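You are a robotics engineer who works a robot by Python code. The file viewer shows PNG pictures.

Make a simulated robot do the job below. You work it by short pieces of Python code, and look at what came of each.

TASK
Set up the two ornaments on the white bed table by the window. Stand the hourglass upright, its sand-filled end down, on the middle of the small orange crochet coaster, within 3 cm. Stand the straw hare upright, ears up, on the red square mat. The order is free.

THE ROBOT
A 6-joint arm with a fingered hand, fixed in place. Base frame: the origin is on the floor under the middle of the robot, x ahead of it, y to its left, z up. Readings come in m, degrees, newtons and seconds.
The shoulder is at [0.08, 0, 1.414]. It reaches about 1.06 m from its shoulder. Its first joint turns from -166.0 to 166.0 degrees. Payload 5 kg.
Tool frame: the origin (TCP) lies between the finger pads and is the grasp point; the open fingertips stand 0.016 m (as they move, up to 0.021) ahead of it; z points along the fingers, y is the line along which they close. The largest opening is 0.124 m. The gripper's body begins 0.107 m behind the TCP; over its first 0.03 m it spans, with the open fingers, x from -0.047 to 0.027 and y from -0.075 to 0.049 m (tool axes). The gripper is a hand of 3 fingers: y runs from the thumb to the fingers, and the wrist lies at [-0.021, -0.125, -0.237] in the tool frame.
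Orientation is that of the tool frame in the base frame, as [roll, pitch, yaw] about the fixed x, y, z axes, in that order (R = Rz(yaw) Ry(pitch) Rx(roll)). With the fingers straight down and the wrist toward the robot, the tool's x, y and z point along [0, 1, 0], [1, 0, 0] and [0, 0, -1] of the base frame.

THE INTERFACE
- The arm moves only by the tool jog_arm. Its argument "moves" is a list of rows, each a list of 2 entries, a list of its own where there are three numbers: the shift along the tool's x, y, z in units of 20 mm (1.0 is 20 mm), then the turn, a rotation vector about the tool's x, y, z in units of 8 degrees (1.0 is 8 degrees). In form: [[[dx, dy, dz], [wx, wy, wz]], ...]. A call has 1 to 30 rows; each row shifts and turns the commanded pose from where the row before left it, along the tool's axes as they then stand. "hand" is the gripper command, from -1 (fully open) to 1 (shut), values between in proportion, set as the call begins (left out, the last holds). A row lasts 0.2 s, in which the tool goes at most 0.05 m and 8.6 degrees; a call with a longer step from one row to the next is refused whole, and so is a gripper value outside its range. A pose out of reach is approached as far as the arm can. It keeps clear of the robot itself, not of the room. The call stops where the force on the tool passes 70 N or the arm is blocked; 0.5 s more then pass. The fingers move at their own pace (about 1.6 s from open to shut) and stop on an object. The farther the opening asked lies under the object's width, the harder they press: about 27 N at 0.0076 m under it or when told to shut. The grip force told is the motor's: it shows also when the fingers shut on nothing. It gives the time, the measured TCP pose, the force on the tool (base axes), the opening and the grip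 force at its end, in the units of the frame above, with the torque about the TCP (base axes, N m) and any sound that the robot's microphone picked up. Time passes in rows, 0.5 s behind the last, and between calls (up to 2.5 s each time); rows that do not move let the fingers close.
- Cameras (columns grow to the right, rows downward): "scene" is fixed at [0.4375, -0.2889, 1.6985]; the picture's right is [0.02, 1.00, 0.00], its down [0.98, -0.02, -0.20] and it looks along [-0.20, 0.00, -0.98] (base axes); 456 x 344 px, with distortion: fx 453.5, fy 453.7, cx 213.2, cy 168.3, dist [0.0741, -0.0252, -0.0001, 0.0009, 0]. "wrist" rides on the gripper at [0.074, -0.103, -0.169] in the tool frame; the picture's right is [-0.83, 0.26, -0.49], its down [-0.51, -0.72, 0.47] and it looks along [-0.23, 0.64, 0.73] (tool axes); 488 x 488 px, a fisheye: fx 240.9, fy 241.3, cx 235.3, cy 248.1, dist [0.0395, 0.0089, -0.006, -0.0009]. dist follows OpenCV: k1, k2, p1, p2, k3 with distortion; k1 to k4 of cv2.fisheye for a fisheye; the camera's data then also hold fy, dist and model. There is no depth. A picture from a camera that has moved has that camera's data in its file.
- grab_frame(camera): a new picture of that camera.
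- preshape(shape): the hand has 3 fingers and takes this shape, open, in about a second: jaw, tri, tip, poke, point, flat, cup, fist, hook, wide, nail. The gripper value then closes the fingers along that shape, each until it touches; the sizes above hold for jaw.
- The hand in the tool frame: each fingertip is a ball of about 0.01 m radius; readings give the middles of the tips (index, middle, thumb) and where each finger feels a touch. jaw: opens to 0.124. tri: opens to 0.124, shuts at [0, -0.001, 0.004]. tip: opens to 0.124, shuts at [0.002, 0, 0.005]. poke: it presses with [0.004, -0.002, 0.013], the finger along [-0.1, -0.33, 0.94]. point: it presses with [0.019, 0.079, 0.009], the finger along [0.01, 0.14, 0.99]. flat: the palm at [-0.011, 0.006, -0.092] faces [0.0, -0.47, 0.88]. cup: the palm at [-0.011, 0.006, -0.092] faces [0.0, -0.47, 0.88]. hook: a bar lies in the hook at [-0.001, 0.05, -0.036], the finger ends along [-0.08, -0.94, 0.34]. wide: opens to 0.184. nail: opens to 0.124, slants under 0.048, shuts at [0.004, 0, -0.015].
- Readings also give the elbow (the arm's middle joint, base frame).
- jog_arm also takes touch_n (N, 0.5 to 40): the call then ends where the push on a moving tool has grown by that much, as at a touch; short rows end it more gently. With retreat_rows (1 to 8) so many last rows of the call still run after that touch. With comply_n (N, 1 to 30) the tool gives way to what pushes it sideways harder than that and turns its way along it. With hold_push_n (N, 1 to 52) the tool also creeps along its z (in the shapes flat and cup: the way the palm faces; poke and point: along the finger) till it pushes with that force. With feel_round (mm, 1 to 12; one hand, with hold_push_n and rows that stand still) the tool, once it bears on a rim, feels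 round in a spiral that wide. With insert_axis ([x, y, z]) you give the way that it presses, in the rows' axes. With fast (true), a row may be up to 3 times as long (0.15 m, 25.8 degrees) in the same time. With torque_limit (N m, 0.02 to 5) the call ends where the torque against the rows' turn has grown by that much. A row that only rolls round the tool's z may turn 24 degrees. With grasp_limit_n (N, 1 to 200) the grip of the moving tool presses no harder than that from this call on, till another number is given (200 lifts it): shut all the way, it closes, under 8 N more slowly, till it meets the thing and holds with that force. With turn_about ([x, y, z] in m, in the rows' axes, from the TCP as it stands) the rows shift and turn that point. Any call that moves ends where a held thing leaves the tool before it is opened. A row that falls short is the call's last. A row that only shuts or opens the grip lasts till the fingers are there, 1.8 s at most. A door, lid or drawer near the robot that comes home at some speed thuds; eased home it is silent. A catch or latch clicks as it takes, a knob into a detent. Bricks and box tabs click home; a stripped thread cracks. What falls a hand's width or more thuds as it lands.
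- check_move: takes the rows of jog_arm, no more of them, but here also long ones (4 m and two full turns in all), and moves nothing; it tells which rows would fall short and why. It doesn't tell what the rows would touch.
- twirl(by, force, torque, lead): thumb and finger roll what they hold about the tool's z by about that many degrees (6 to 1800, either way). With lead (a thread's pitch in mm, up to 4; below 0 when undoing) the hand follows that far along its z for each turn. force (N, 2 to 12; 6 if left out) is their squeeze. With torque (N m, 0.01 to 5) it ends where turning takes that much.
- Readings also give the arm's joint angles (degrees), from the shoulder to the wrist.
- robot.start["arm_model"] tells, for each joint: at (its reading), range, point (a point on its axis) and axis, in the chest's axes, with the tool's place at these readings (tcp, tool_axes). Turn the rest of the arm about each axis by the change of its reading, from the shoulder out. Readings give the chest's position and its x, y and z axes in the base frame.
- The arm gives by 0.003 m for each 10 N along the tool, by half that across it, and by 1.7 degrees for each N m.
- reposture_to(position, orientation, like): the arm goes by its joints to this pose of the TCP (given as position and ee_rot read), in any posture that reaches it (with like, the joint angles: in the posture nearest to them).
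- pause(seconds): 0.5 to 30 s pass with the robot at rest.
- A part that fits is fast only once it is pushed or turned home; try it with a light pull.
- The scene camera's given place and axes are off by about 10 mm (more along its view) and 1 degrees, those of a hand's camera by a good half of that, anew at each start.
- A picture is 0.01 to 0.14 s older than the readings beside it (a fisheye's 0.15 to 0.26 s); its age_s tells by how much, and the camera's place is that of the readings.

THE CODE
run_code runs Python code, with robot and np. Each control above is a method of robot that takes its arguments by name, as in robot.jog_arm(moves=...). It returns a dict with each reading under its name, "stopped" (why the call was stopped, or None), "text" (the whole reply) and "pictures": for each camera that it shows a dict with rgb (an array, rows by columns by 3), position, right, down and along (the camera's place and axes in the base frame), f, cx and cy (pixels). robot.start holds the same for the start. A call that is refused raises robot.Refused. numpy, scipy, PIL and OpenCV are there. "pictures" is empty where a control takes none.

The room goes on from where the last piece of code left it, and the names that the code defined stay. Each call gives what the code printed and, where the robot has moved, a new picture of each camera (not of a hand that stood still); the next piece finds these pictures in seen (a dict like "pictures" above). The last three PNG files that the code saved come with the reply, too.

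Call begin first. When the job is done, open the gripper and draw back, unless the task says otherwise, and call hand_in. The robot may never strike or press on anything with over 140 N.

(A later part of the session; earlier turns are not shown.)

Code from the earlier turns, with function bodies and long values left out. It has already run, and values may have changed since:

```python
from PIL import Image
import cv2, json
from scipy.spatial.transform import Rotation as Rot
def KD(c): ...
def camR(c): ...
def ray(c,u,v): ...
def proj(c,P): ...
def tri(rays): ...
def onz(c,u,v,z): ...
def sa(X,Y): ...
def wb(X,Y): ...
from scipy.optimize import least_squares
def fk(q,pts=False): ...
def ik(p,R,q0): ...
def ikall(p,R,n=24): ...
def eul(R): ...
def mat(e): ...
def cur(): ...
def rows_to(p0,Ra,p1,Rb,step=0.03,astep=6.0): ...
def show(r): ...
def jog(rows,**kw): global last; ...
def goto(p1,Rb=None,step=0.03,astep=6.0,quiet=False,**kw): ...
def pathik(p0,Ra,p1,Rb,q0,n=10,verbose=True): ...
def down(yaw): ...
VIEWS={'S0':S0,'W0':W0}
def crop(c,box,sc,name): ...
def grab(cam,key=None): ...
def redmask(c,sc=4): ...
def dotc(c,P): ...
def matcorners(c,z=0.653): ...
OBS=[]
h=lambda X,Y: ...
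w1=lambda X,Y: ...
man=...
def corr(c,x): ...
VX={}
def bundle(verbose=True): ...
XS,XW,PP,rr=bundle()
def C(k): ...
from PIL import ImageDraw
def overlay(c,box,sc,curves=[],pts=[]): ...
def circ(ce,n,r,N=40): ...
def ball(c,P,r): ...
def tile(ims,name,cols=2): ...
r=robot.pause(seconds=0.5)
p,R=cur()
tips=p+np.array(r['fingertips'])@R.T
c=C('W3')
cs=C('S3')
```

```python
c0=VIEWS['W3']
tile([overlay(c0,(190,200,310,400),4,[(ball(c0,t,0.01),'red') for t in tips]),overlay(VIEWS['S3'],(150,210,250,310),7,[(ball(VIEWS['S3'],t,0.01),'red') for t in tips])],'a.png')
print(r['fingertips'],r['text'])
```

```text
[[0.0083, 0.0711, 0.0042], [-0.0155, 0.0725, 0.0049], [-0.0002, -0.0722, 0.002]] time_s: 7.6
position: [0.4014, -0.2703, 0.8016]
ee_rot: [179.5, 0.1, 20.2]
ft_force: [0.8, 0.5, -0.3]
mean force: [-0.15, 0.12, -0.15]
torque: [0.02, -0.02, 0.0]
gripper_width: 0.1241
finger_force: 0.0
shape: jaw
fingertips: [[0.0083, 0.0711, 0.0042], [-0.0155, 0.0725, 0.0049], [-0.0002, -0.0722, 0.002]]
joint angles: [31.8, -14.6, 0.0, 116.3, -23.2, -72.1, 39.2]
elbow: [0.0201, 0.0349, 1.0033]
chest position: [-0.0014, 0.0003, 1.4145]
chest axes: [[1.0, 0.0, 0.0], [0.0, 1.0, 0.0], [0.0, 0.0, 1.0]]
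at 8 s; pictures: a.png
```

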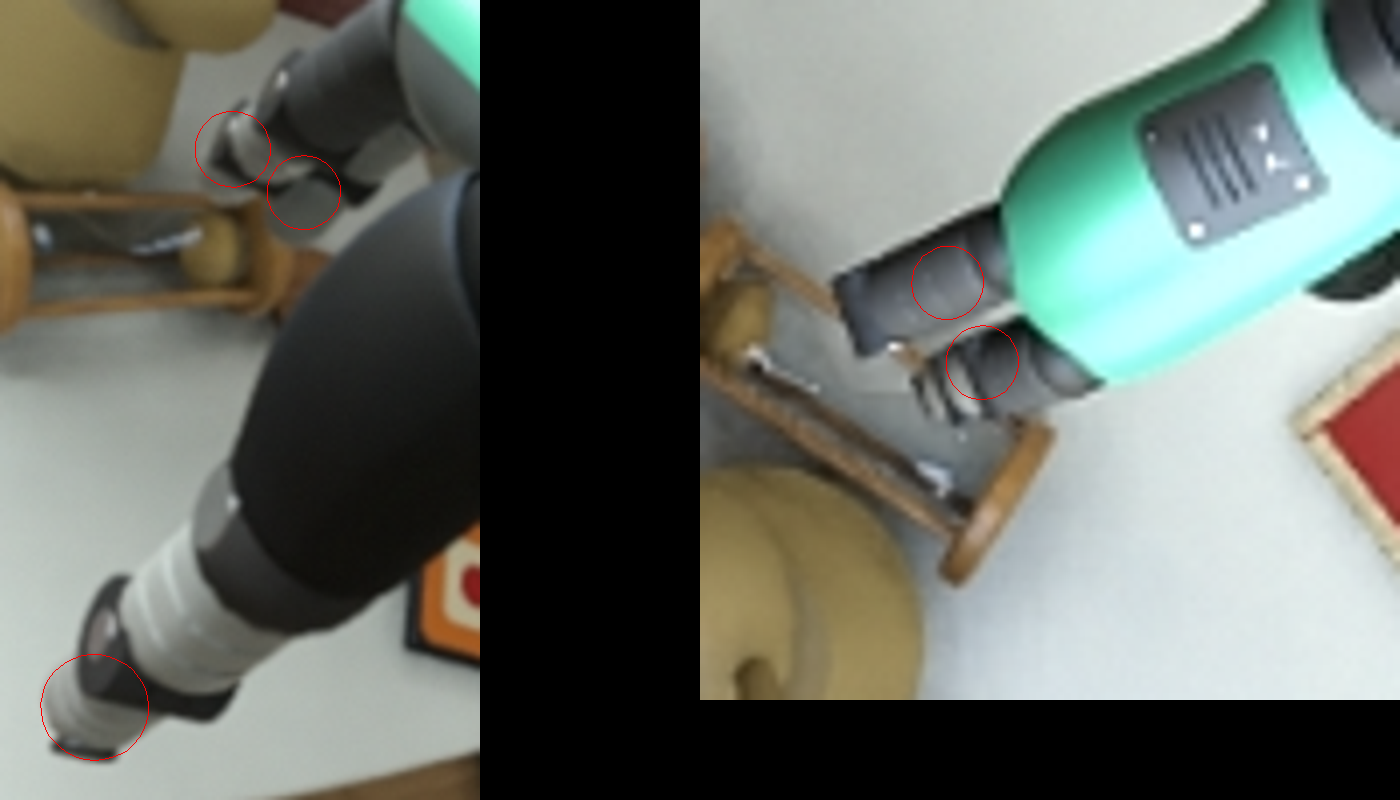

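```python
r=goto((0.34,-0.29,0.72),down(-45),hand=0.9)
r=robot.pause(seconds=0.8);last=r
W4=grab('wrist','W4');S4=grab('scene','S4');R4=r
r=goto((0.34,-0.29,0.692),down(-45))
r=goto((0.34,-0.29,0.655),down(-45),step=0.002,touch_n=2.0)
print(r['text'])
r=robot.pause(seconds=0.6);last=r;print(r['text'])
W5=grab('wrist','W5');S5=grab('scene','S5');R5=r
r=goto((0.34,-0.29,0.76),down(-45))
Image.fromarray(W5['rgb']).resize((976,976),Image.BICUBIC).save('a.png')
```

```text
{'time_s': 9.0, 'position': [0.3389, -0.29, 0.719], 'ee_rot': [-179.9, -0.3, 45.2], 'ft_force': [-0.1, -0.7, -0.4], 'torque': [-0.01, 0.01, 0.03], 'gripper_width': 0.0396, 'finger_force': 0.0, 'joint angles': [54.7, -19.2, 0.0, 107.1, 7.8, -51.7, -12.6], 'stopped': None}
{'time_s': 10.5, 'position': [0.3416, -0.2898, 0.6907], 'ee_rot': [-179.9, -0.3, 45.1], 'ft_force': [-0.2, 0.7, 1.4], 'torque': [-0.02, 0.01, 0.0], 'gripper_width': 0.005, 'finger_force': 0.1, 'joint angles': [54.3, -18.3, 0.0, 102.2, 7.8, -47.7, -12.6], 'stopped': None}
{'time_s': 12.8, 'position': [0.3397, -0.2907, 0.6785], 'ee_rot': [-179.9, -0.3, 45.1], 'ft_force': [0.4, 0.4, 0.9], 'torque': [0.0, 0.04, 0.0], 'gripper_width': 0.0059, 'finger_force': 0.0, 'joint angles': [54.5, -18.0, 0.0, 100.0, 8.3, -45.8, -13.3], 'stopped': "stopped in row 9: the force on the tool changed by as much as was asked; the commanded pose now lies on the row's line, as far along as the tool got"}
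time_s: 12.8
position: [0.3397, -0.2907, 0.6785]
ee_rot: [-179.9, -0.3, 45.1]
ft_force: [0.4, 0.4, 0.9]
torque: [0.0, 0.04, 0.0]
gripper_width: 0.0059
finger_force: 0.0
shape: jaw
fingertips: [[0.0078, 0.0126, 0.0052], [-0.0146, 0.013, 0.0056], [-0.0001, -0.0131, 0.0032]]
touch: [[0.0138, 0.0136, 0.0156], -, -]
joint angles: [54.5, -18.0, 0.0, 100.0, 8.3, -45.8, -13.3]
elbow: [0.0289, 0.0739, 1.0071]
joints allow a turn about the tool's z of: [170.0, -170.0]
chest position: [-0.0014, 0.0003, 1.4145]
chest axes: [[1.0, 0.0, 0.0], [0.0, 1.0, 0.0], [0.0, 0.0, 1.0]]
stopped in row 9: the force on the tool changed by as much as was asked; the commanded pose now lies on the row's line, as far along as the tool got
time_s: 13.4
position: [0.3384, -0.2883, 0.6782]
ee_rot: [-179.9, -0.3, 45.1]
ft_force: [-0.2, 0.0, 1.7]
mean force: [0.14, -0.2, 1.12]
torque: [0.04, -0.01, -0.02]
gripper_width: 0.0059
finger_force: 0.1
shape: jaw
fingertips: [[0.0078, 0.0126, 0.0052], [-0.0146, 0.013, 0.0056], [-0.0001, -0.0131, 0.0032]]
touch: [[0.0133, 0.0137, 0.0158], -, -]
joint angles: [54.3, -18.2, 0.0, 100.1, 8.2, -45.7, -13.1]
elbow: [0.0289, 0.0739, 1.0071]
chest position: [-0.0014, 0.0003, 1.4145]
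chest axes: [[1.0, 0.0, 0.0], [0.0, 1.0, 0.0], [0.0, 0.0, 1.0]]
{'time_s': 14.4, 'position': [0.3425, -0.2907, 0.7607], 'ee_rot': [179.7, 0.1, 45.0], 'ft_force': [-0.6, 0.8, -0.2], 'torque': [-0.03, 0.0, 0.0], 'gripper_width': 0.0059, 'finger_force': 0.1, 'joint angles': [54.0, -19.8, 0.0, 114.0, 6.4, -57.4, -10.8], 'stopped': None}
at 14 s; pictures: scene, wrist, a.png
```

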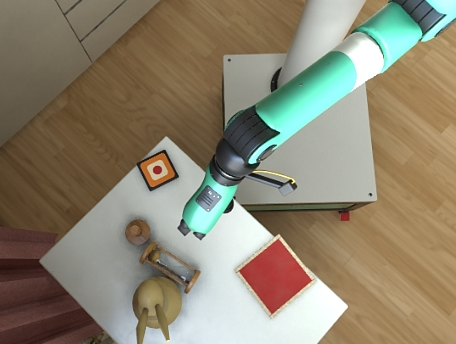

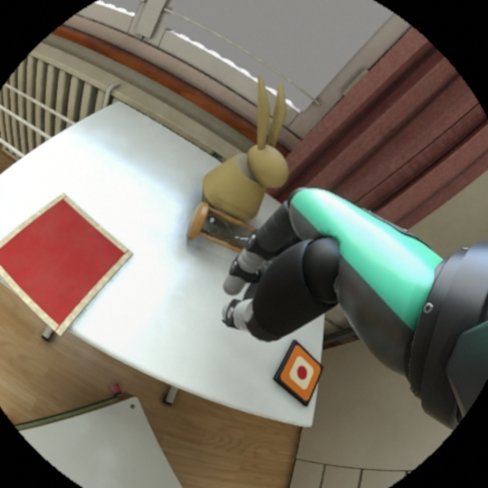

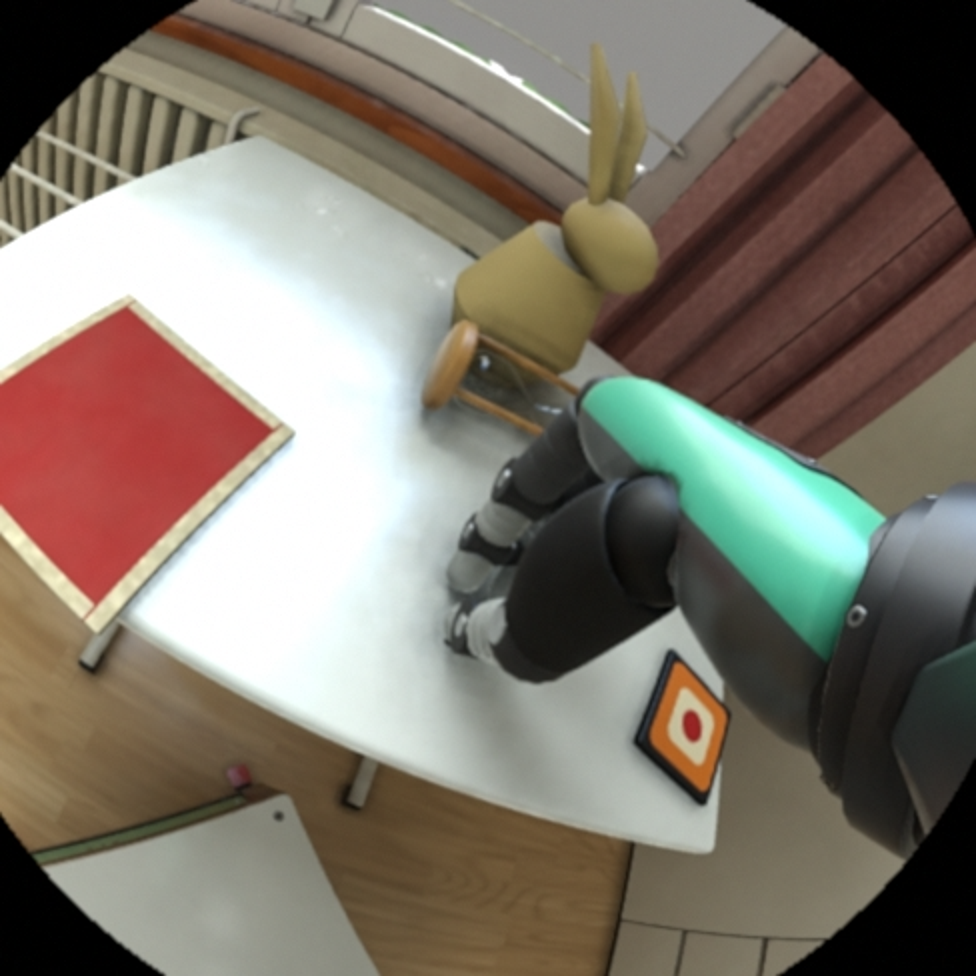

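```python
ZT=0.6624
for k in ['W4','W5']:
    c=VIEWS[k];d=dotc(c,PP['dot']);print(k,d)
    if d is not None: OBS.append((k,'dot',d,1.))
for k,n,uv in [('W5','earR',h(596,45)),('W5','earL',h(632,73)),('W5','m1',h(274,430)),('W5','m2',h(128,305)),('W5','m0',h(95,604)),('W5','tc4',h(259,136)),('W5','tc1',h(714,848))]:
    OBS.append((k,n,np.array(uv),0.6))
OBS=[o for o in OBS if not (o[0]=='W0' and o[1][0]=='m')]
TIPOBS=[([0.0083,0.0711,0.0042],(190+228/4-.5,200+168/4-.5)),([-0.0155,0.0725,0.0049],(190+302/4-.5,200+205/4-.5)),([-0.0002,-0.0722,0.002],(190+88/4-.5,200+710/4-.5))]
p3,R3=np.array([0.4014,-0.2703,0.8016]),mat([179.5,0.1,20.2])
def bundle(verbose=True):
    names=sorted(set(o[1] for o in OBS));vs=sorted(set(o[0] for o in OBS if o[0][0]=='W'));nv=len(vs)
    P0=[tri([ray(VIEWS[k],*uv) for k,n,uv,w in OBS if n==nm])[0] for nm in names]
    def un(x): return x[:6],x[6:12],x[12:12+6*nv].reshape(-1,6),x[12+6*nv:].reshape(-1,3)
    def f(x):
        xs,xw,xv,P=un(x)
        cs={k:corr(VIEWS[k],xs if k[0]=='S' else xw+xv[vs.index(k)]) for k in set(o[0] for o in OBS)}
        res=[(proj(cs[k],P[names.index(n)])[0]-uv)*w/0.4 for k,n,uv,w in OBS]
        c3=corr(VIEWS['W3'],xw)
        res+=[(proj(c3,p3+R3@np.array(t))[0]-uv)/3.0 for t,uv in TIPOBS]
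        zm=np.array([P[names.index('m%d'%i),2] for i in range(4)]);zt=np.array([P[names.index('tc%d'%i),2] for i in range(1,5)])
        return np.r_[np.concatenate(res),xs[:3]/np.array([.008,.008,.015]),xs[3:]/0.015,xw[:3]/0.005,xw[3:]/0.009,(xv[:,:3]/0.0012).ravel(),(xv[:,3:]/0.003).ravel(),(zm-zm.mean())/0.0003,(zt-ZT+0.002)/0.002,(zm.mean()-ZT-0.003)/0.0015,(P[names.index('dot'),2]-ZT-0.005)/0.002]
    r=least_squares(f,np.r_[np.zeros(12+6*nv),np.ravel(P0)],loss='soft_l1',f_scale=2)
    xs,xw,xv,P=un(r.x)
    print('rms',np.sqrt(np.mean(r.fun**2)),xs,xw);print(dict(zip(vs,xv.round(4).tolist())))
    PP=dict(zip(names,P))
    for n in names: print(n,PP[n])
    if verbose:
        for i,o in enumerate(OBS):
            e=r.fun[2*i:2*i+2]*0.4/o[3]
            if np.abs(e).max()>0.7: print(o[0],o[1],e.round(1))
        print(r.fun[2*len(OBS):2*len(OBS)+6]*3)
    VX.update(dict(zip(vs,xv)))
    return xs,xw,PP,r
XS,XW,PP,rr=bundle()
```

```text
W4 [321.1565 367.2151]
W5 [345.5852 362.6138]
rms 0.6989192359319314 [0.0029 0.0015 0.0131 0.0061 0.0091 0.007 ] [ 0.0001 -0.0014 -0.0099  0.0068 -0.0003 -0.0019]
{'W0': [-0.0002, -0.001, 0.0009, 0.0012, 0.001, -0.0007], 'W1': [0.0012, 0.0031, -0.0021, -0.0021, -0.0012, -0.0006], 'W2': [-0.0001, -0.0001, -0.0002, 0.0019, -0.0013, -0.0003], 'W3': [-0.0009, 0.0006, 0.0005, -0.0008, 0.0005, -0.0006], 'W4': [0.0, -0.0, 0.0, 0.0, 0.0, -0.0], 'W5': [-0.0005, -0.0008, -0.0003, -0.0007, 0.0003, 0.0024]}
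dot [ 0.2178 -0.4014  0.6665]
earL [ 0.5671 -0.4068  0.8689]
earR [ 0.5563 -0.3596  0.8695]
m0 [ 0.3823 -0.133   0.6668]
m1 [ 0.4479 -0.222   0.6669]
m2 [ 0.5367 -0.1566  0.6667]
m3 [ 0.4712 -0.0673  0.6667]
peg [ 0.3573 -0.4424  0.7284]
tc1 [ 0.1353 -0.3825  0.6582]
tc2 [ 0.4153 -0.6587  0.6607]
tc3 [0.5259 0.0088 0.6606]
tc4 [ 0.8051 -0.2706  0.6609]
W1 m0 [-0.9  0.6]
W1 m2 [ 0.6 -0.8]
W0 tc1 [ 0.9 -0.6]
W1 tc4 [0.1 0.9]
W5 earL [0.4 0.9]
W5 m1 [-1.  -0.2]
W5 m2 [-0.9  1.4]
W5 m0 [ 0.6 -1.5]
W5 tc1 [-0.  1.]
[ 0.8005 -1.3076 -0.5714 -0.1422  2.5656 -3.7101]
at 14 s; pictures: none, as the robot has not moved
```

```python
q0=lambda X,Y:(115+X/5-.5,205+Y/5-.5)
q1=lambda X,Y:(135+(X-560)/4-.5,95+Y/4-.5)
q2=lambda X,Y:(145+X/4-.5,135+(Y-800)/4-.5)
q3=lambda X,Y:(160+(X-560)/4-.5,95+(Y-800)/4-.5)
def T(**kw): return tri([ray(C(k),*uv) for k,uv in kw.items()])
print('head',T(S0=q0(178,460),W1=q1(887,310),W2=q2(350,1145),W3=q3(868,1192),W5=h(610,246)))
print('earRbase',T(S0=q0(211,505),W1=q1(890,243),W2=q2(337,1078),W3=q3(835,1148),W5=h(598,200)))
print('earLbase',T(S0=q0(152,522),W1=q1(942,265),W2=q2(388,1082)))
print('far disc',T(S0=q0(388,385),W1=q1(644,378),W2=q2(86,1260),W3=q3(673,1478),W5=h(450,365)))
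print('sand disc',T(S0=q0(166,238),W1=q1(763,582),W2=q2(287,1438)))
print('sand',T(S0=q0(199,252),W2=q2(256,1412),W3=q3(893,1467)))
print('stand base',T(S0=q0(114,135),W1=q1(762,708),W0=wb(565,672)))
for z in (0.69,0.70,0.71): print(onz(C('S0'),*q0(211,488),z))
def hare(ce,prof=((0,0.04),(0.036,0.053),(0.095,0.029))):
    return [(circ([ce[0],ce[1],ce[2]+z],[0,0,1],r),'red') for z,r in prof]
HB=np.array([0.516,-0.392,ZT])
def four(cur_,name,pts=[]):
    tile([overlay(C('S0'),(115,205,215,344),5,cur_,pts),overlay(C('W1'),(135,95,275,295),4,cur_,pts),overlay(C('W2'),(145,135,285,335),4,cur_,pts),overlay(C('W3'),(160,95,300,295),4,cur_,pts),overlay(C('W5'),(200,15,340,215),4,cur_,pts),overlay(C('W4'),(180,35,320,235),4,cur_,pts)],name,3)
four(hare(HB),'a.png')
```

```text
head (array([ 0.4905, -0.4016,  0.7803]), [0.0005, 0.0007, 0.0012, 0.0005, 0.0006])
earRbase (array([ 0.506 , -0.3865,  0.7974]), [0.0005, 0.0007, 0.0016, 0.0023, 0.0009])
earLbase (array([ 0.5108, -0.409 ,  0.8005]), [0.0009, 0.001, 0.0007])
far disc (array([ 0.467 , -0.3236,  0.6916]), [0.0008, 0.0009, 0.0003, 0.0008, 0.0009])
sand disc (array([ 0.404 , -0.418 ,  0.6913]), [0.0004, 0.0003, 0.0003])
sand (array([ 0.4124, -0.4036,  0.6927]), [0.002, 0.0008, 0.0017])
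stand base (array([ 0.3589, -0.4432,  0.6784]), [0.0001, 0.0005, 0.0005])
[ 0.5071 -0.3989  0.69  ]
[ 0.5064 -0.3977  0.7   ]
[ 0.5057 -0.3966  0.71  ]
at 14 s; pictures: a.png
```

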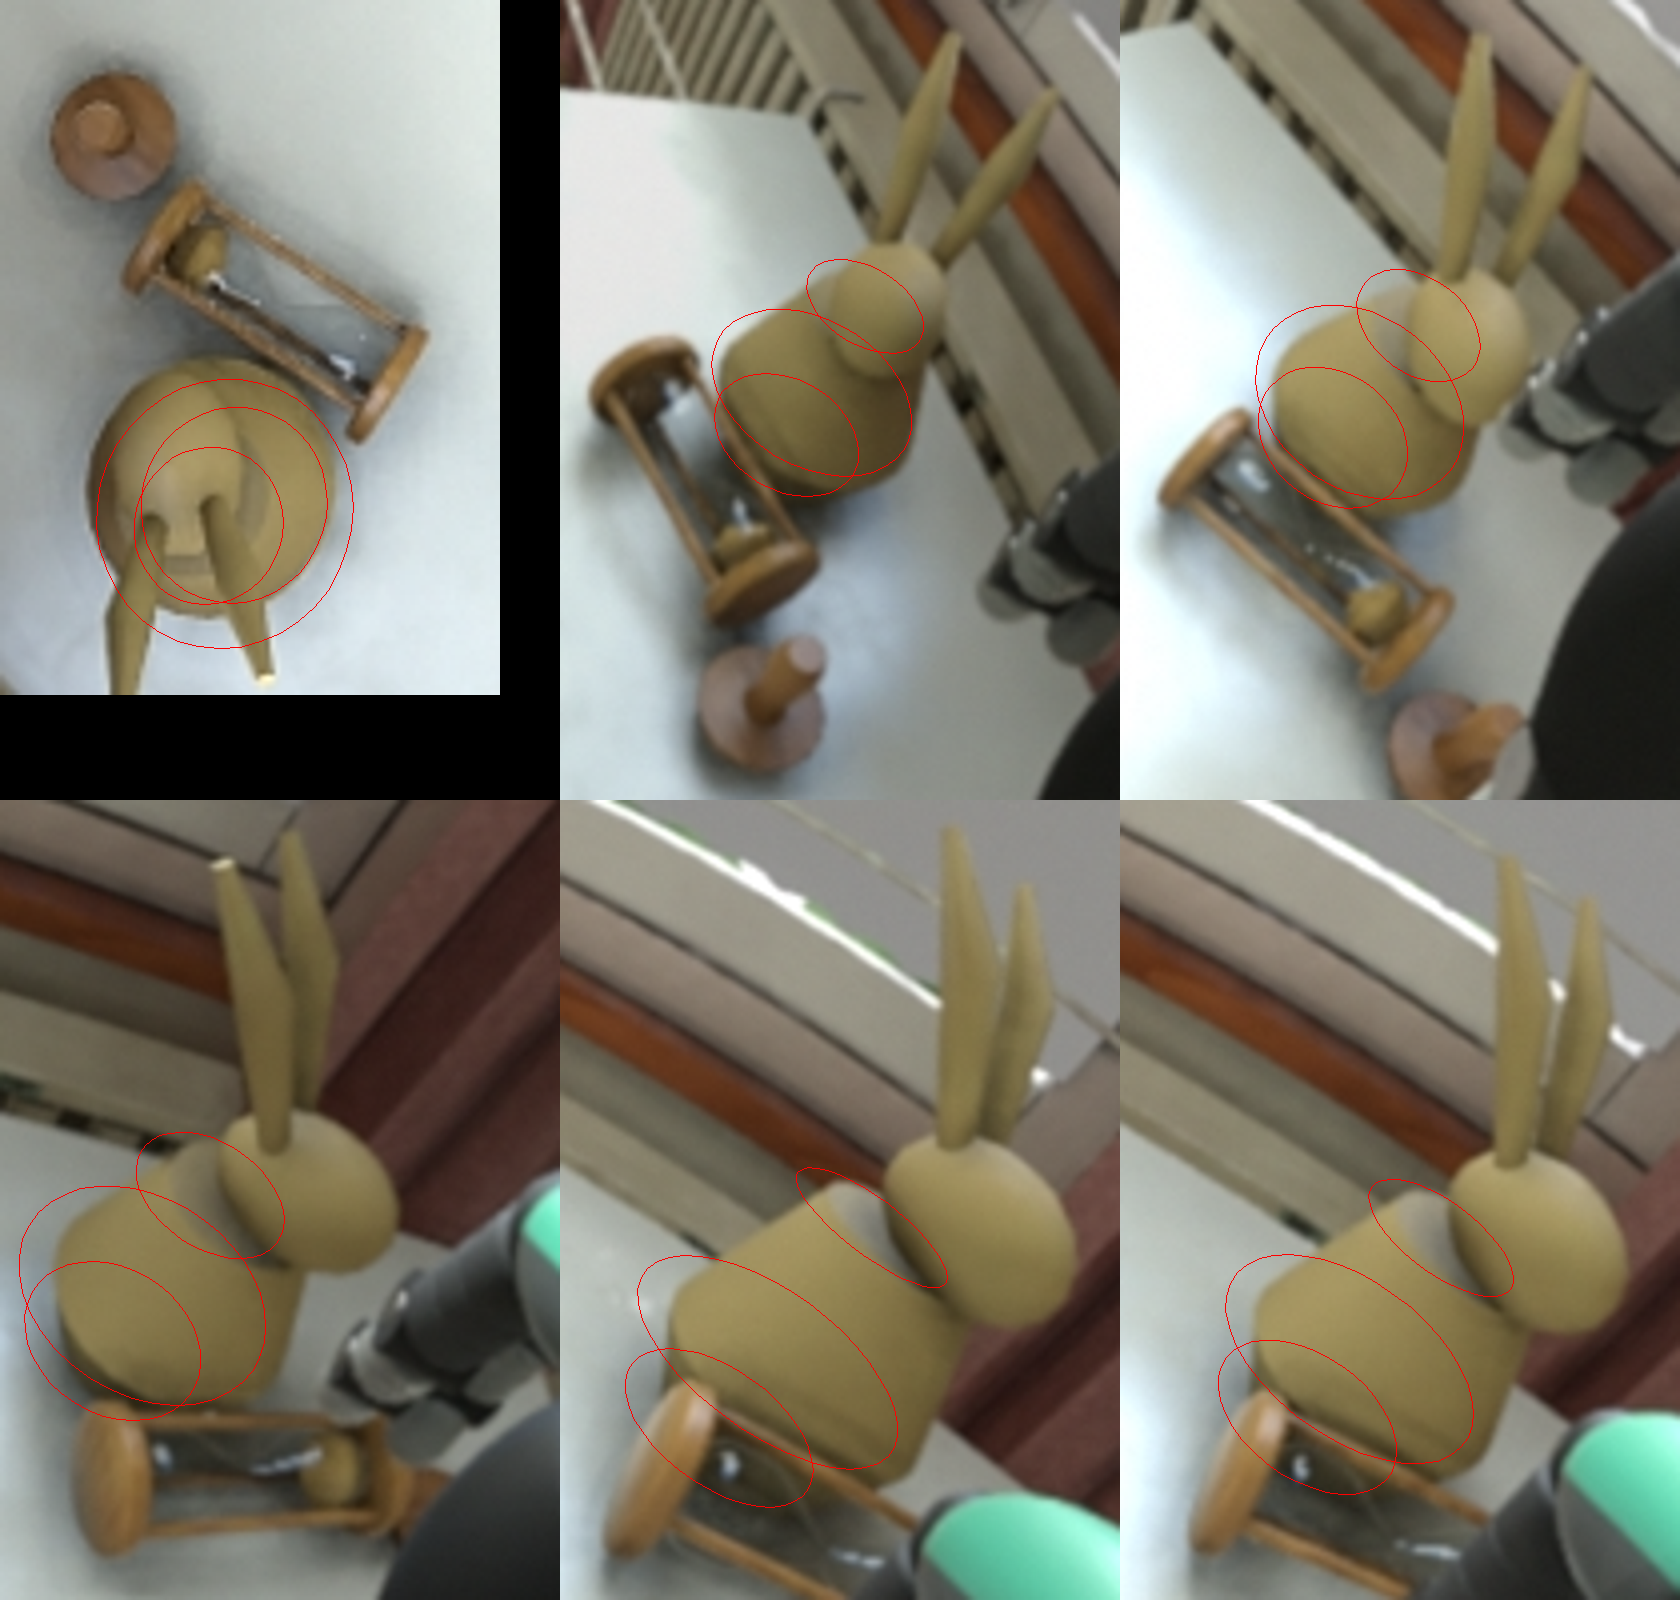

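```python
HB=np.array([0.5064,-0.3980,ZT])
HEAD=np.array([0.4905,-0.4016,0.7803])
fw=np.array([-0.975,-0.22,0]);sd=np.array([0.22,-0.975,0]);up=np.array([0,0,1.])
t=np.linspace(0,2*np.pi,40)
def ell(ce,a,b): return ce+np.outer(np.cos(t),a)+np.outer(np.sin(t),b)
A=np.array([0.404,-0.418,0.6914]);B=np.array([0.467,-0.3236,0.6914]);ax=(B-A)/np.linalg.norm(B-A)
cv_=hare(HB,((0,0.038),(0.034,0.0505),(0.093,0.029)))+[(ell(HEAD,fw*0.033,sd*0.024),'blue'),(ell(HEAD,fw*0.033,up*0.024),'blue'),(ell(HEAD,sd*0.024,up*0.024),'blue')]
cv_+=[(circ(P+ax*d,ax,0.029),'lime') for P in (A,B) for d in (-0.004,0.004)]
four(cv_,'a.png');print(np.linalg.norm(B-A),np.degrees(np.arctan2(ax[1],ax[0])))
```

```text
0.11349167370340432 56.281928673946545
at 14 s; pictures: a.png
```

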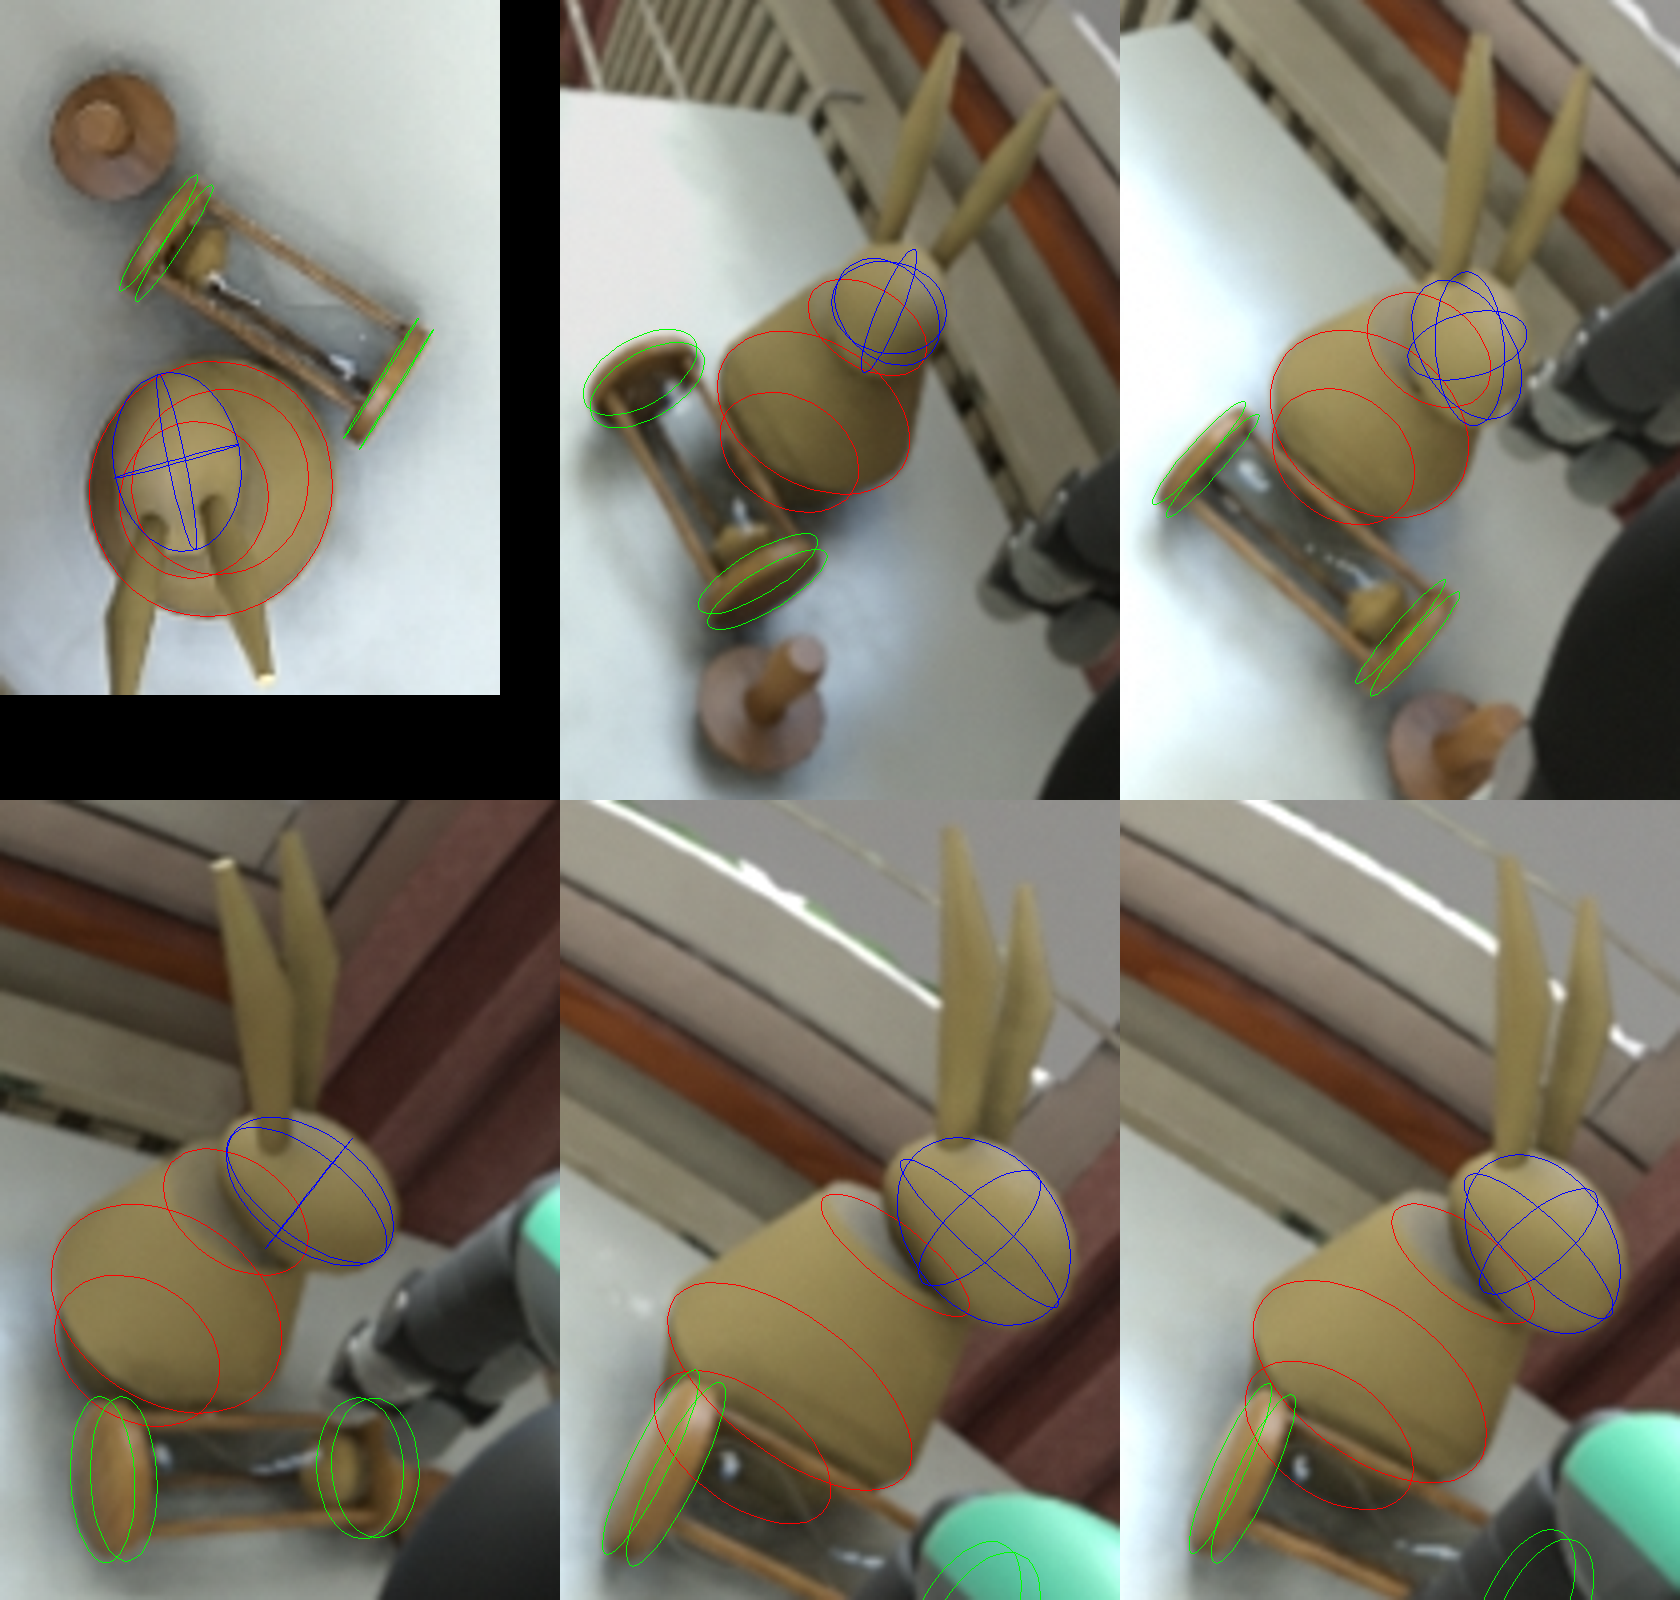

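```python
MATC=np.mean([PP['m%d'%i] for i in range(4)],0);print(MATC)
Rh=down(-77.3)
G=HEAD+Rh[:,0]*0.004+np.array([0,0,0.001])
q,e=pathik(*cur(),G+[0,0,0.12],Rh,last['joint angles'],3)
q,e=pathik(G+[0,0,0.12],Rh,G,Rh,q,2)
q,e=pathik(G+[0,0,0.1],Rh,G-HB+MATC,Rh,q,3)
r=goto((0.36,-0.31,0.89),down(-60),hand=-0.4)
r=goto(G+[-0.01,0,0.11],Rh)
r=goto(G+[0,0,0.045],Rh,step=0.012,touch_n=4)
r=robot.pause(seconds=0.5);last=r;print(r['text'])
W6=grab('wrist','W6');S6=grab('scene','S6')
def tipsW(r=None):
    r=r or last
    return np.array(r['position'])+np.array(r['fingertips'])@mat(r['ee_rot']).T
tile([overlay(C('W6'),(130,150,330,420),4,cv_),overlay(C('S6'),(100,220,220,344),6,cv_+[(ball(C('S6'),t_,0.01),'yellow') for t_ in tipsW()])],'a.png')
```

```text
[ 0.4596 -0.1447  0.6668]
0.33 [ 46. -11.   0. 114.  -6. -66.  10.] 0.0
0.67 [ 41.  -1.   0. 111. -15. -77.  24.] 0.0
1.0 [ 38.  11.   0. 105. -23. -86.  35.] 0.0
0.5 [ 38.   9.   0.  98. -23. -78.  39.] 0.0
1.0 [ 38.   8.   0.  90. -24. -69.  42.] 0.0
0.33 [ 30.   1.   0. 109. -27. -84.  45.] 0.0
0.67 [ 19.  -7.   0. 112. -31. -84.  56.] 0.0
1.0 [  5. -12.   0. 112. -35. -87.  70.] 0.0
{'time_s': 15.9, 'position': [0.3603, -0.3114, 0.8897], 'ee_rot': [-179.7, 0.0, 29.8], 'ft_force': [0.8, -0.3, -0.2], 'torque': [0.04, -0.01, 0.0], 'gripper_width': 0.0863, 'finger_force': 0.0, 'joint angles': [46.9, -13.0, 0.0, 129.3, -8.0, -80.4, 12.1], 'stopped': None}
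{'time_s': 17.5, 'position': [0.4827, -0.4006, 0.8923], 'ee_rot': [-180.0, 0.3, 12.9], 'ft_force': [0.5, -0.5, 0.5], 'torque': [-0.04, 0.02, 0.0], 'gripper_width': 0.0863, 'finger_force': 0.1, 'joint angles': [38.5, 9.0, 0.0, 105.9, -22.3, -85.0, 34.4], 'stopped': None}
{'time_s': 20.7, 'position': [0.4957, -0.4001, 0.8247], 'ee_rot': [179.8, -0.1, 12.5], 'ft_force': [-0.4, 0.4, 0.2], 'torque': [-0.01, 0.0, 0.0], 'gripper_width': 0.0863, 'finger_force': 0.1, 'joint angles': [37.6, 7.8, 0.0, 96.8, -23.5, -75.5, 39.9], 'stopped': None}
time_s: 21.2
position: [0.4957, -0.4001, 0.8243]
ee_rot: [179.8, -0.1, 12.5]
ft_force: [0.3, -0.6, 1.1]
mean force: [-0.21, -0.03, 0.26]
torque: [0.02, -0.05, -0.01]
gripper_width: 0.0863
finger_force: 0.1
shape: jaw
fingertips: [[0.0094, 0.0526, 0.0051], [-0.0157, 0.0535, 0.0055], [0.0002, -0.0548, 0.0037]]
joint angles: [37.6, 7.8, 0.0, 96.7, -23.5, -75.5, 39.9]
elbow: [0.1568, -0.06, 1.0075]
chest position: [-0.0014, 0.0002, 1.4145]
chest axes: [[1.0, 0.0, 0.0], [0.0, 1.0, 0.0], [0.0, 0.0, 1.0]]
at 21 s; pictures: scene, wrist, a.png
```

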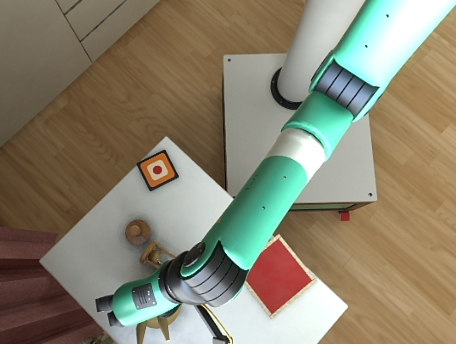

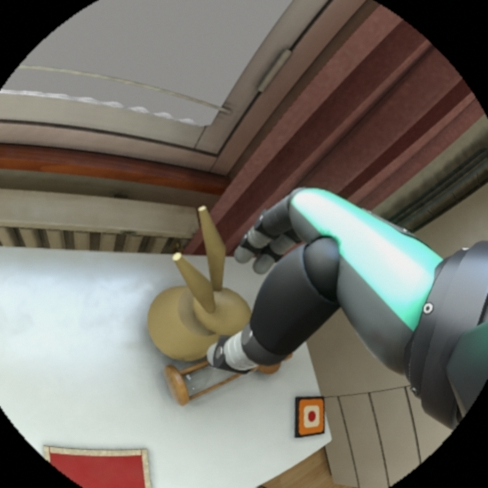

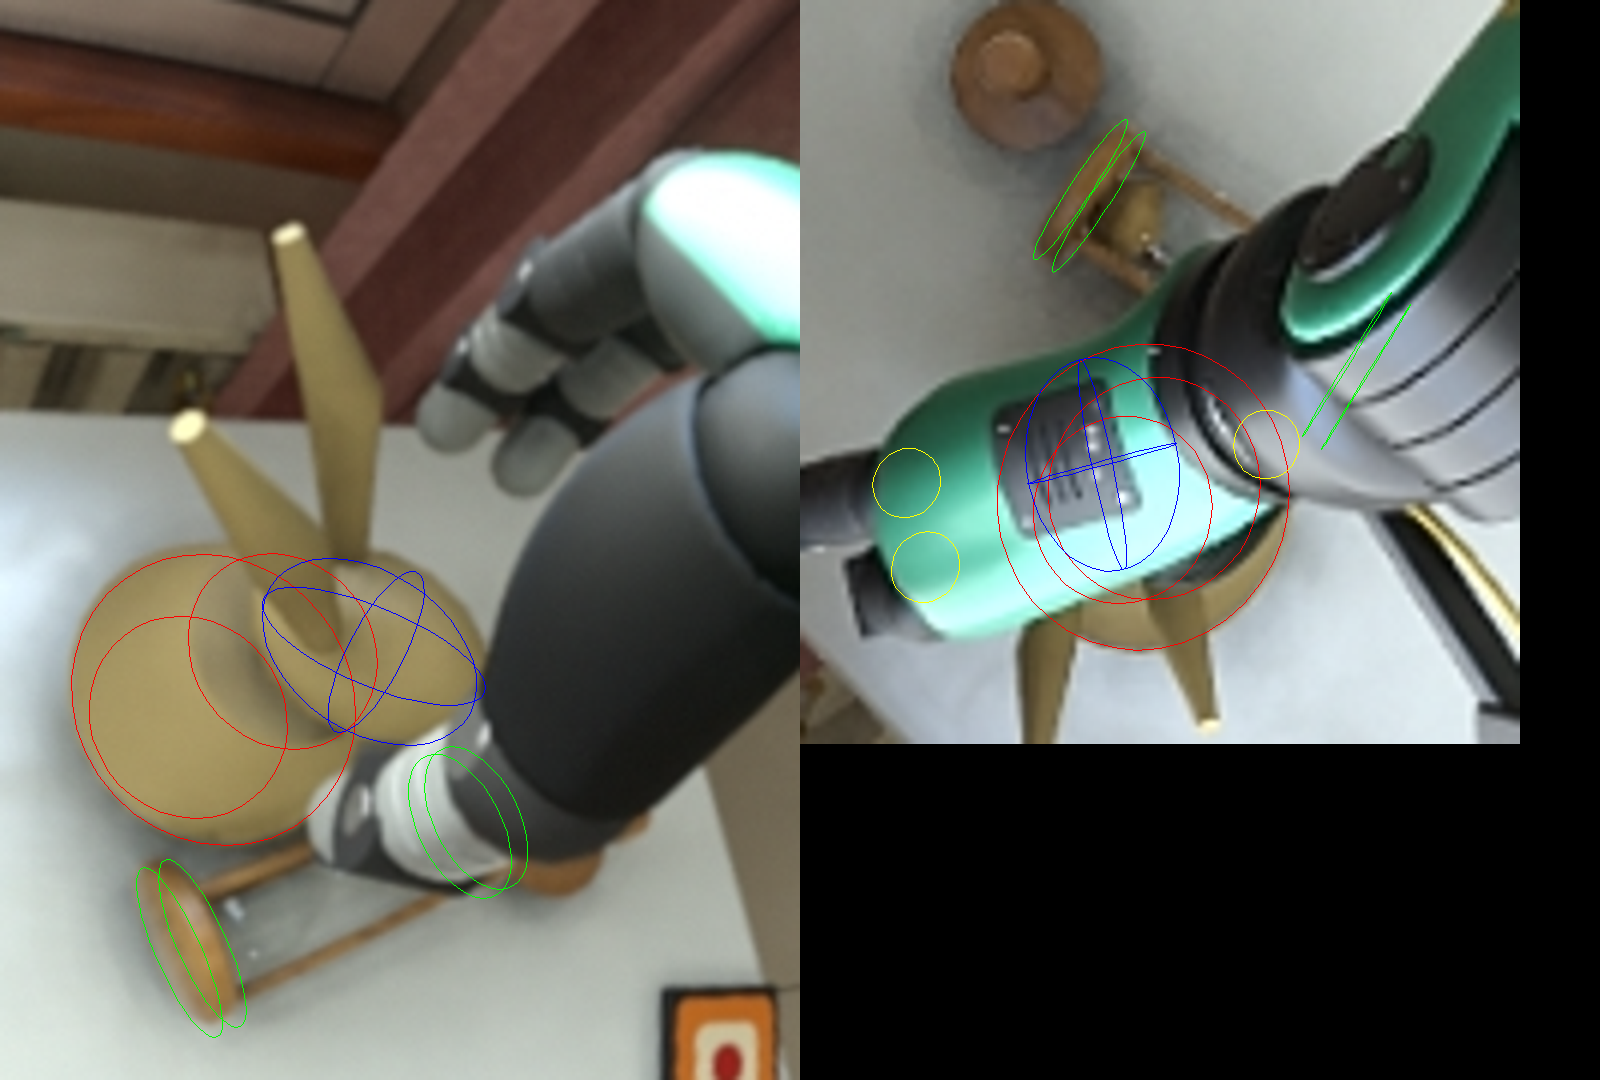

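```python
r=goto(G+[0,-0.0005,0],Rh,step=0.008,touch_n=3)
Z=[[0,0,0],[0,0,0]]
if not r['stopped']:
    r=jog([Z]*3,hand=0.0);show(r)
    r=jog([Z]*10,hand=1.0,grasp_limit_n=7);print(r['text'])
W7=grab('wrist','W7')
tile([overlay(C('W7'),(100,150,330,420),4,cv_)],'a.png',1)
```

```text
{'time_s': 23.4, 'position': [0.4937, -0.4014, 0.7817], 'ee_rot': [179.8, -0.1, 12.5], 'ft_force': [-0.5, -0.8, 0.2], 'torque': [-0.01, 0.01, 0.04], 'gripper_width': 0.0863, 'finger_force': 0.0, 'joint angles': [37.8, 7.3, 0.0, 90.6, -24.2, -69.3, 42.5], 'stopped': None}
{'time_s': 25.2, 'position': [0.4938, -0.4014, 0.7819], 'ee_rot': [179.8, -0.1, 12.5], 'ft_force': [0.2, -0.3, 0.4], 'torque': [0.0, 0.0, -0.01], 'gripper_width': 0.0614, 'finger_force': 0.0, 'joint angles': [37.8, 7.3, 0.0, 90.6, -24.2, -69.4, 42.5], 'stopped': None}
time_s: 28.0
position: [0.4938, -0.4014, 0.7818]
ee_rot: [179.8, -0.1, 12.5]
ft_force: [-0.2, -0.3, 0.1]
mean force: [0.0, 0.08, 0.17]
torque: [-0.03, 0.01, 0.02]
gripper_width: 0.0383
finger_force: 7.0
shape: jaw
fingertips: [[0.0094, 0.0263, 0.005], [-0.0168, 0.0287, 0.005], [0.0004, -0.033, 0.0035]]
touch: [[0.0075, 0.0206, 0.005], [-0.0128, 0.0222, 0.0021], [0.001, -0.0253, 0.0022]]
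joint angles: [37.8, 7.3, 0.0, 90.6, -24.2, -69.3, 42.5]
elbow: [0.1536, -0.0594, 1.0052]
joints allow a turn about the tool's z of: [120.0, -160.0]
chest position: [-0.0014, 0.0002, 1.4145]
chest axes: [[1.0, 0.0, 0.0], [0.0, 1.0, 0.0], [0.0, 0.0, 1.0]]
at 28 s; pictures: scene, wrist, a.png
```

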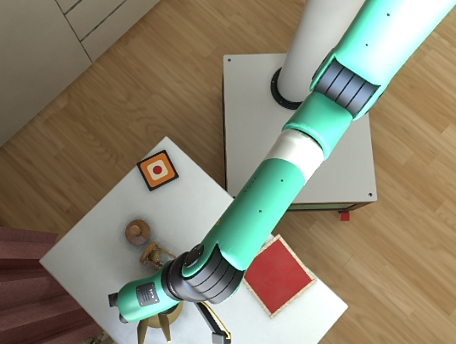

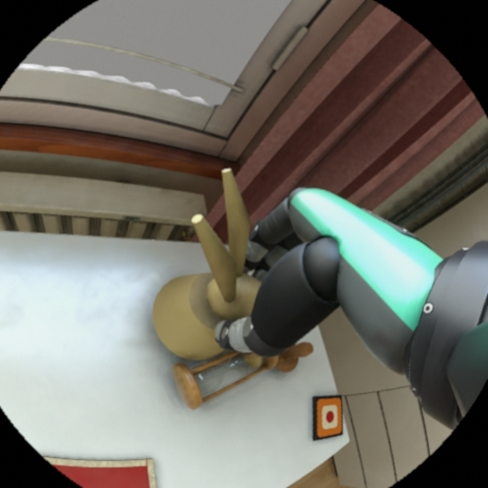

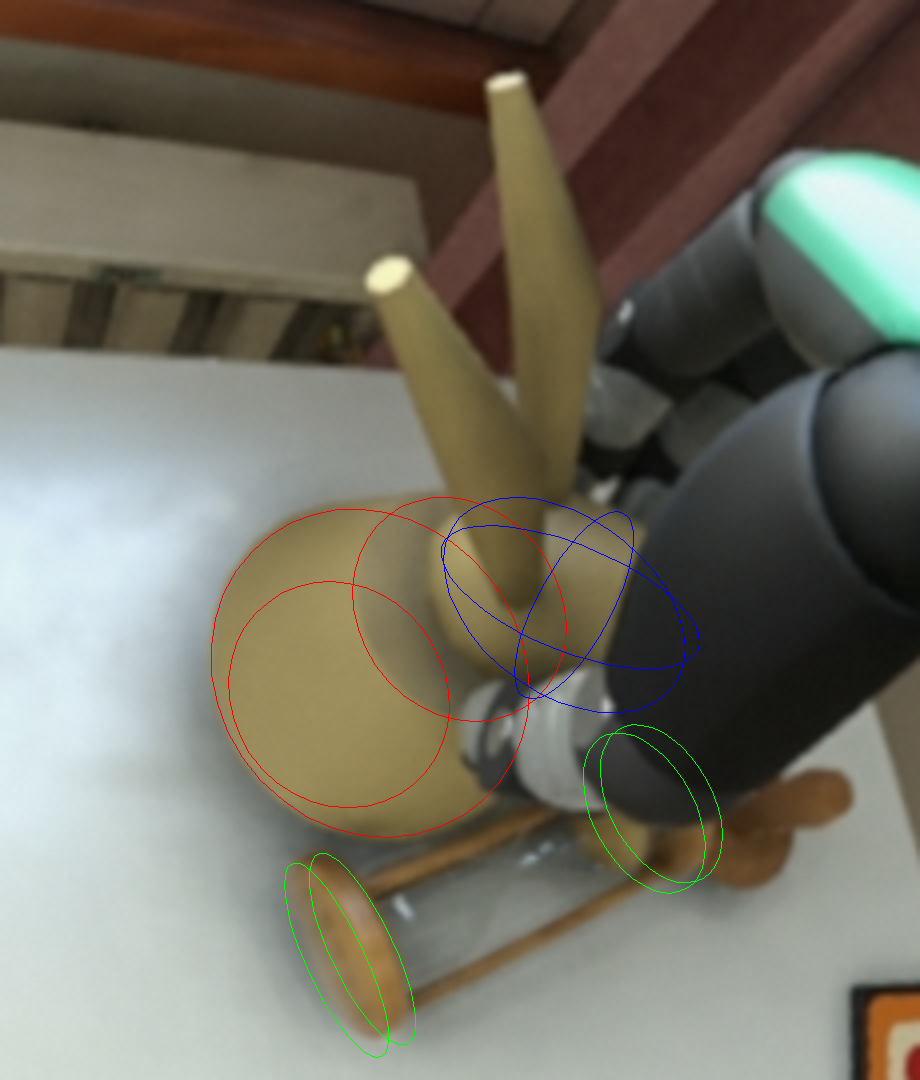

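```python
r=jog([Z]*3,hand=1.0,grasp_limit_n=12);show(r)
pg,Rg=cur();nrm=np.array([0.832,-0.555,0])
r=goto(pg+[0,0,0.004]+nrm*0.002,Rg,step=0.002)
r=goto(pg+[0,0,0.012]+nrm*0.008,Rg,step=0.003)
r=goto(pg+[0,0,0.035]+nrm*0.012,Rg,step=0.006)
r=robot.pause(seconds=1.0);last=r;print(r['text'])
W8=grab('wrist','W8')
tile([overlay(C('W7'),(130,150,330,420),3),overlay(C('W8'),(130,150,330,420),3)],'a.png',2)
```

```text
{'time_s': 28.7, 'position': [0.4938, -0.4014, 0.7819], 'ee_rot': [179.8, -0.1, 12.5], 'ft_force': [0.4, -0.6, -0.1], 'torque': [0.01, 0.02, 0.01], 'gripper_width': 0.0369, 'finger_force': 11.9, 'joint angles': [37.8, 7.3, 0.0, 90.6, -24.2, -69.3, 42.5], 'stopped': None}
{'time_s': 29.7, 'position': [0.496, -0.4022, 0.7843], 'ee_rot': [179.8, -0.1, 12.5], 'ft_force': [0.3, -0.4, -0.1], 'torque': [-0.01, 0.03, -0.02], 'gripper_width': 0.0375, 'finger_force': 12.0, 'joint angles': [37.8, 7.6, 0.0, 90.8, -24.2, -69.8, 42.4], 'stopped': None}
{'time_s': 30.8, 'position': [0.4993, -0.4045, 0.7953], 'ee_rot': [179.8, -0.1, 12.6], 'ft_force': [0.0, 0.9, -0.4], 'torque': [-0.02, -0.02, 0.0], 'gripper_width': 0.0375, 'finger_force': 11.6, 'joint angles': [37.8, 8.3, 0.0, 91.5, -24.0, -71.1, 41.7], 'stopped': None}
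{'time_s': 32.1, 'position': [0.5034, -0.4089, 0.8165], 'ee_rot': [179.8, 0.0, 12.5], 'ft_force': [0.3, 0.4, -0.9], 'torque': [0.02, -0.02, 0.01], 'gripper_width': 0.0375, 'finger_force': 12.4, 'joint angles': [37.7, 9.4, 0.0, 93.4, -23.6, -73.9, 40.5], 'stopped': None}
time_s: 33.1
position: [0.5033, -0.4092, 0.8168]
ee_rot: [179.8, -0.1, 12.5]
ft_force: [0.2, 0.1, -1.0]
mean force: [-0.15, 0.13, -0.73]
torque: [-0.01, -0.01, 0.02]
gripper_width: 0.0375
finger_force: 11.4
shape: jaw
fingertips: [[0.0094, 0.0263, 0.005], [-0.0146, 0.0279, 0.0049], [-0.0002, -0.0328, 0.0043]]
touch: [[0.0085, 0.0199, 0.0052], [-0.0118, 0.0217, 0.0041], [0.0009, -0.0242, 0.0022]]
joint angles: [37.8, 9.5, 0.0, 93.4, -23.6, -73.9, 40.4]
elbow: [0.1679, -0.0677, 1.0117]
chest position: [-0.0014, 0.0002, 1.4145]
chest axes: [[1.0, 0.0, 0.0], [0.0, 1.0, 0.0], [0.0, 0.0, 1.0]]
at 33 s; pictures: scene, wrist, a.png
```

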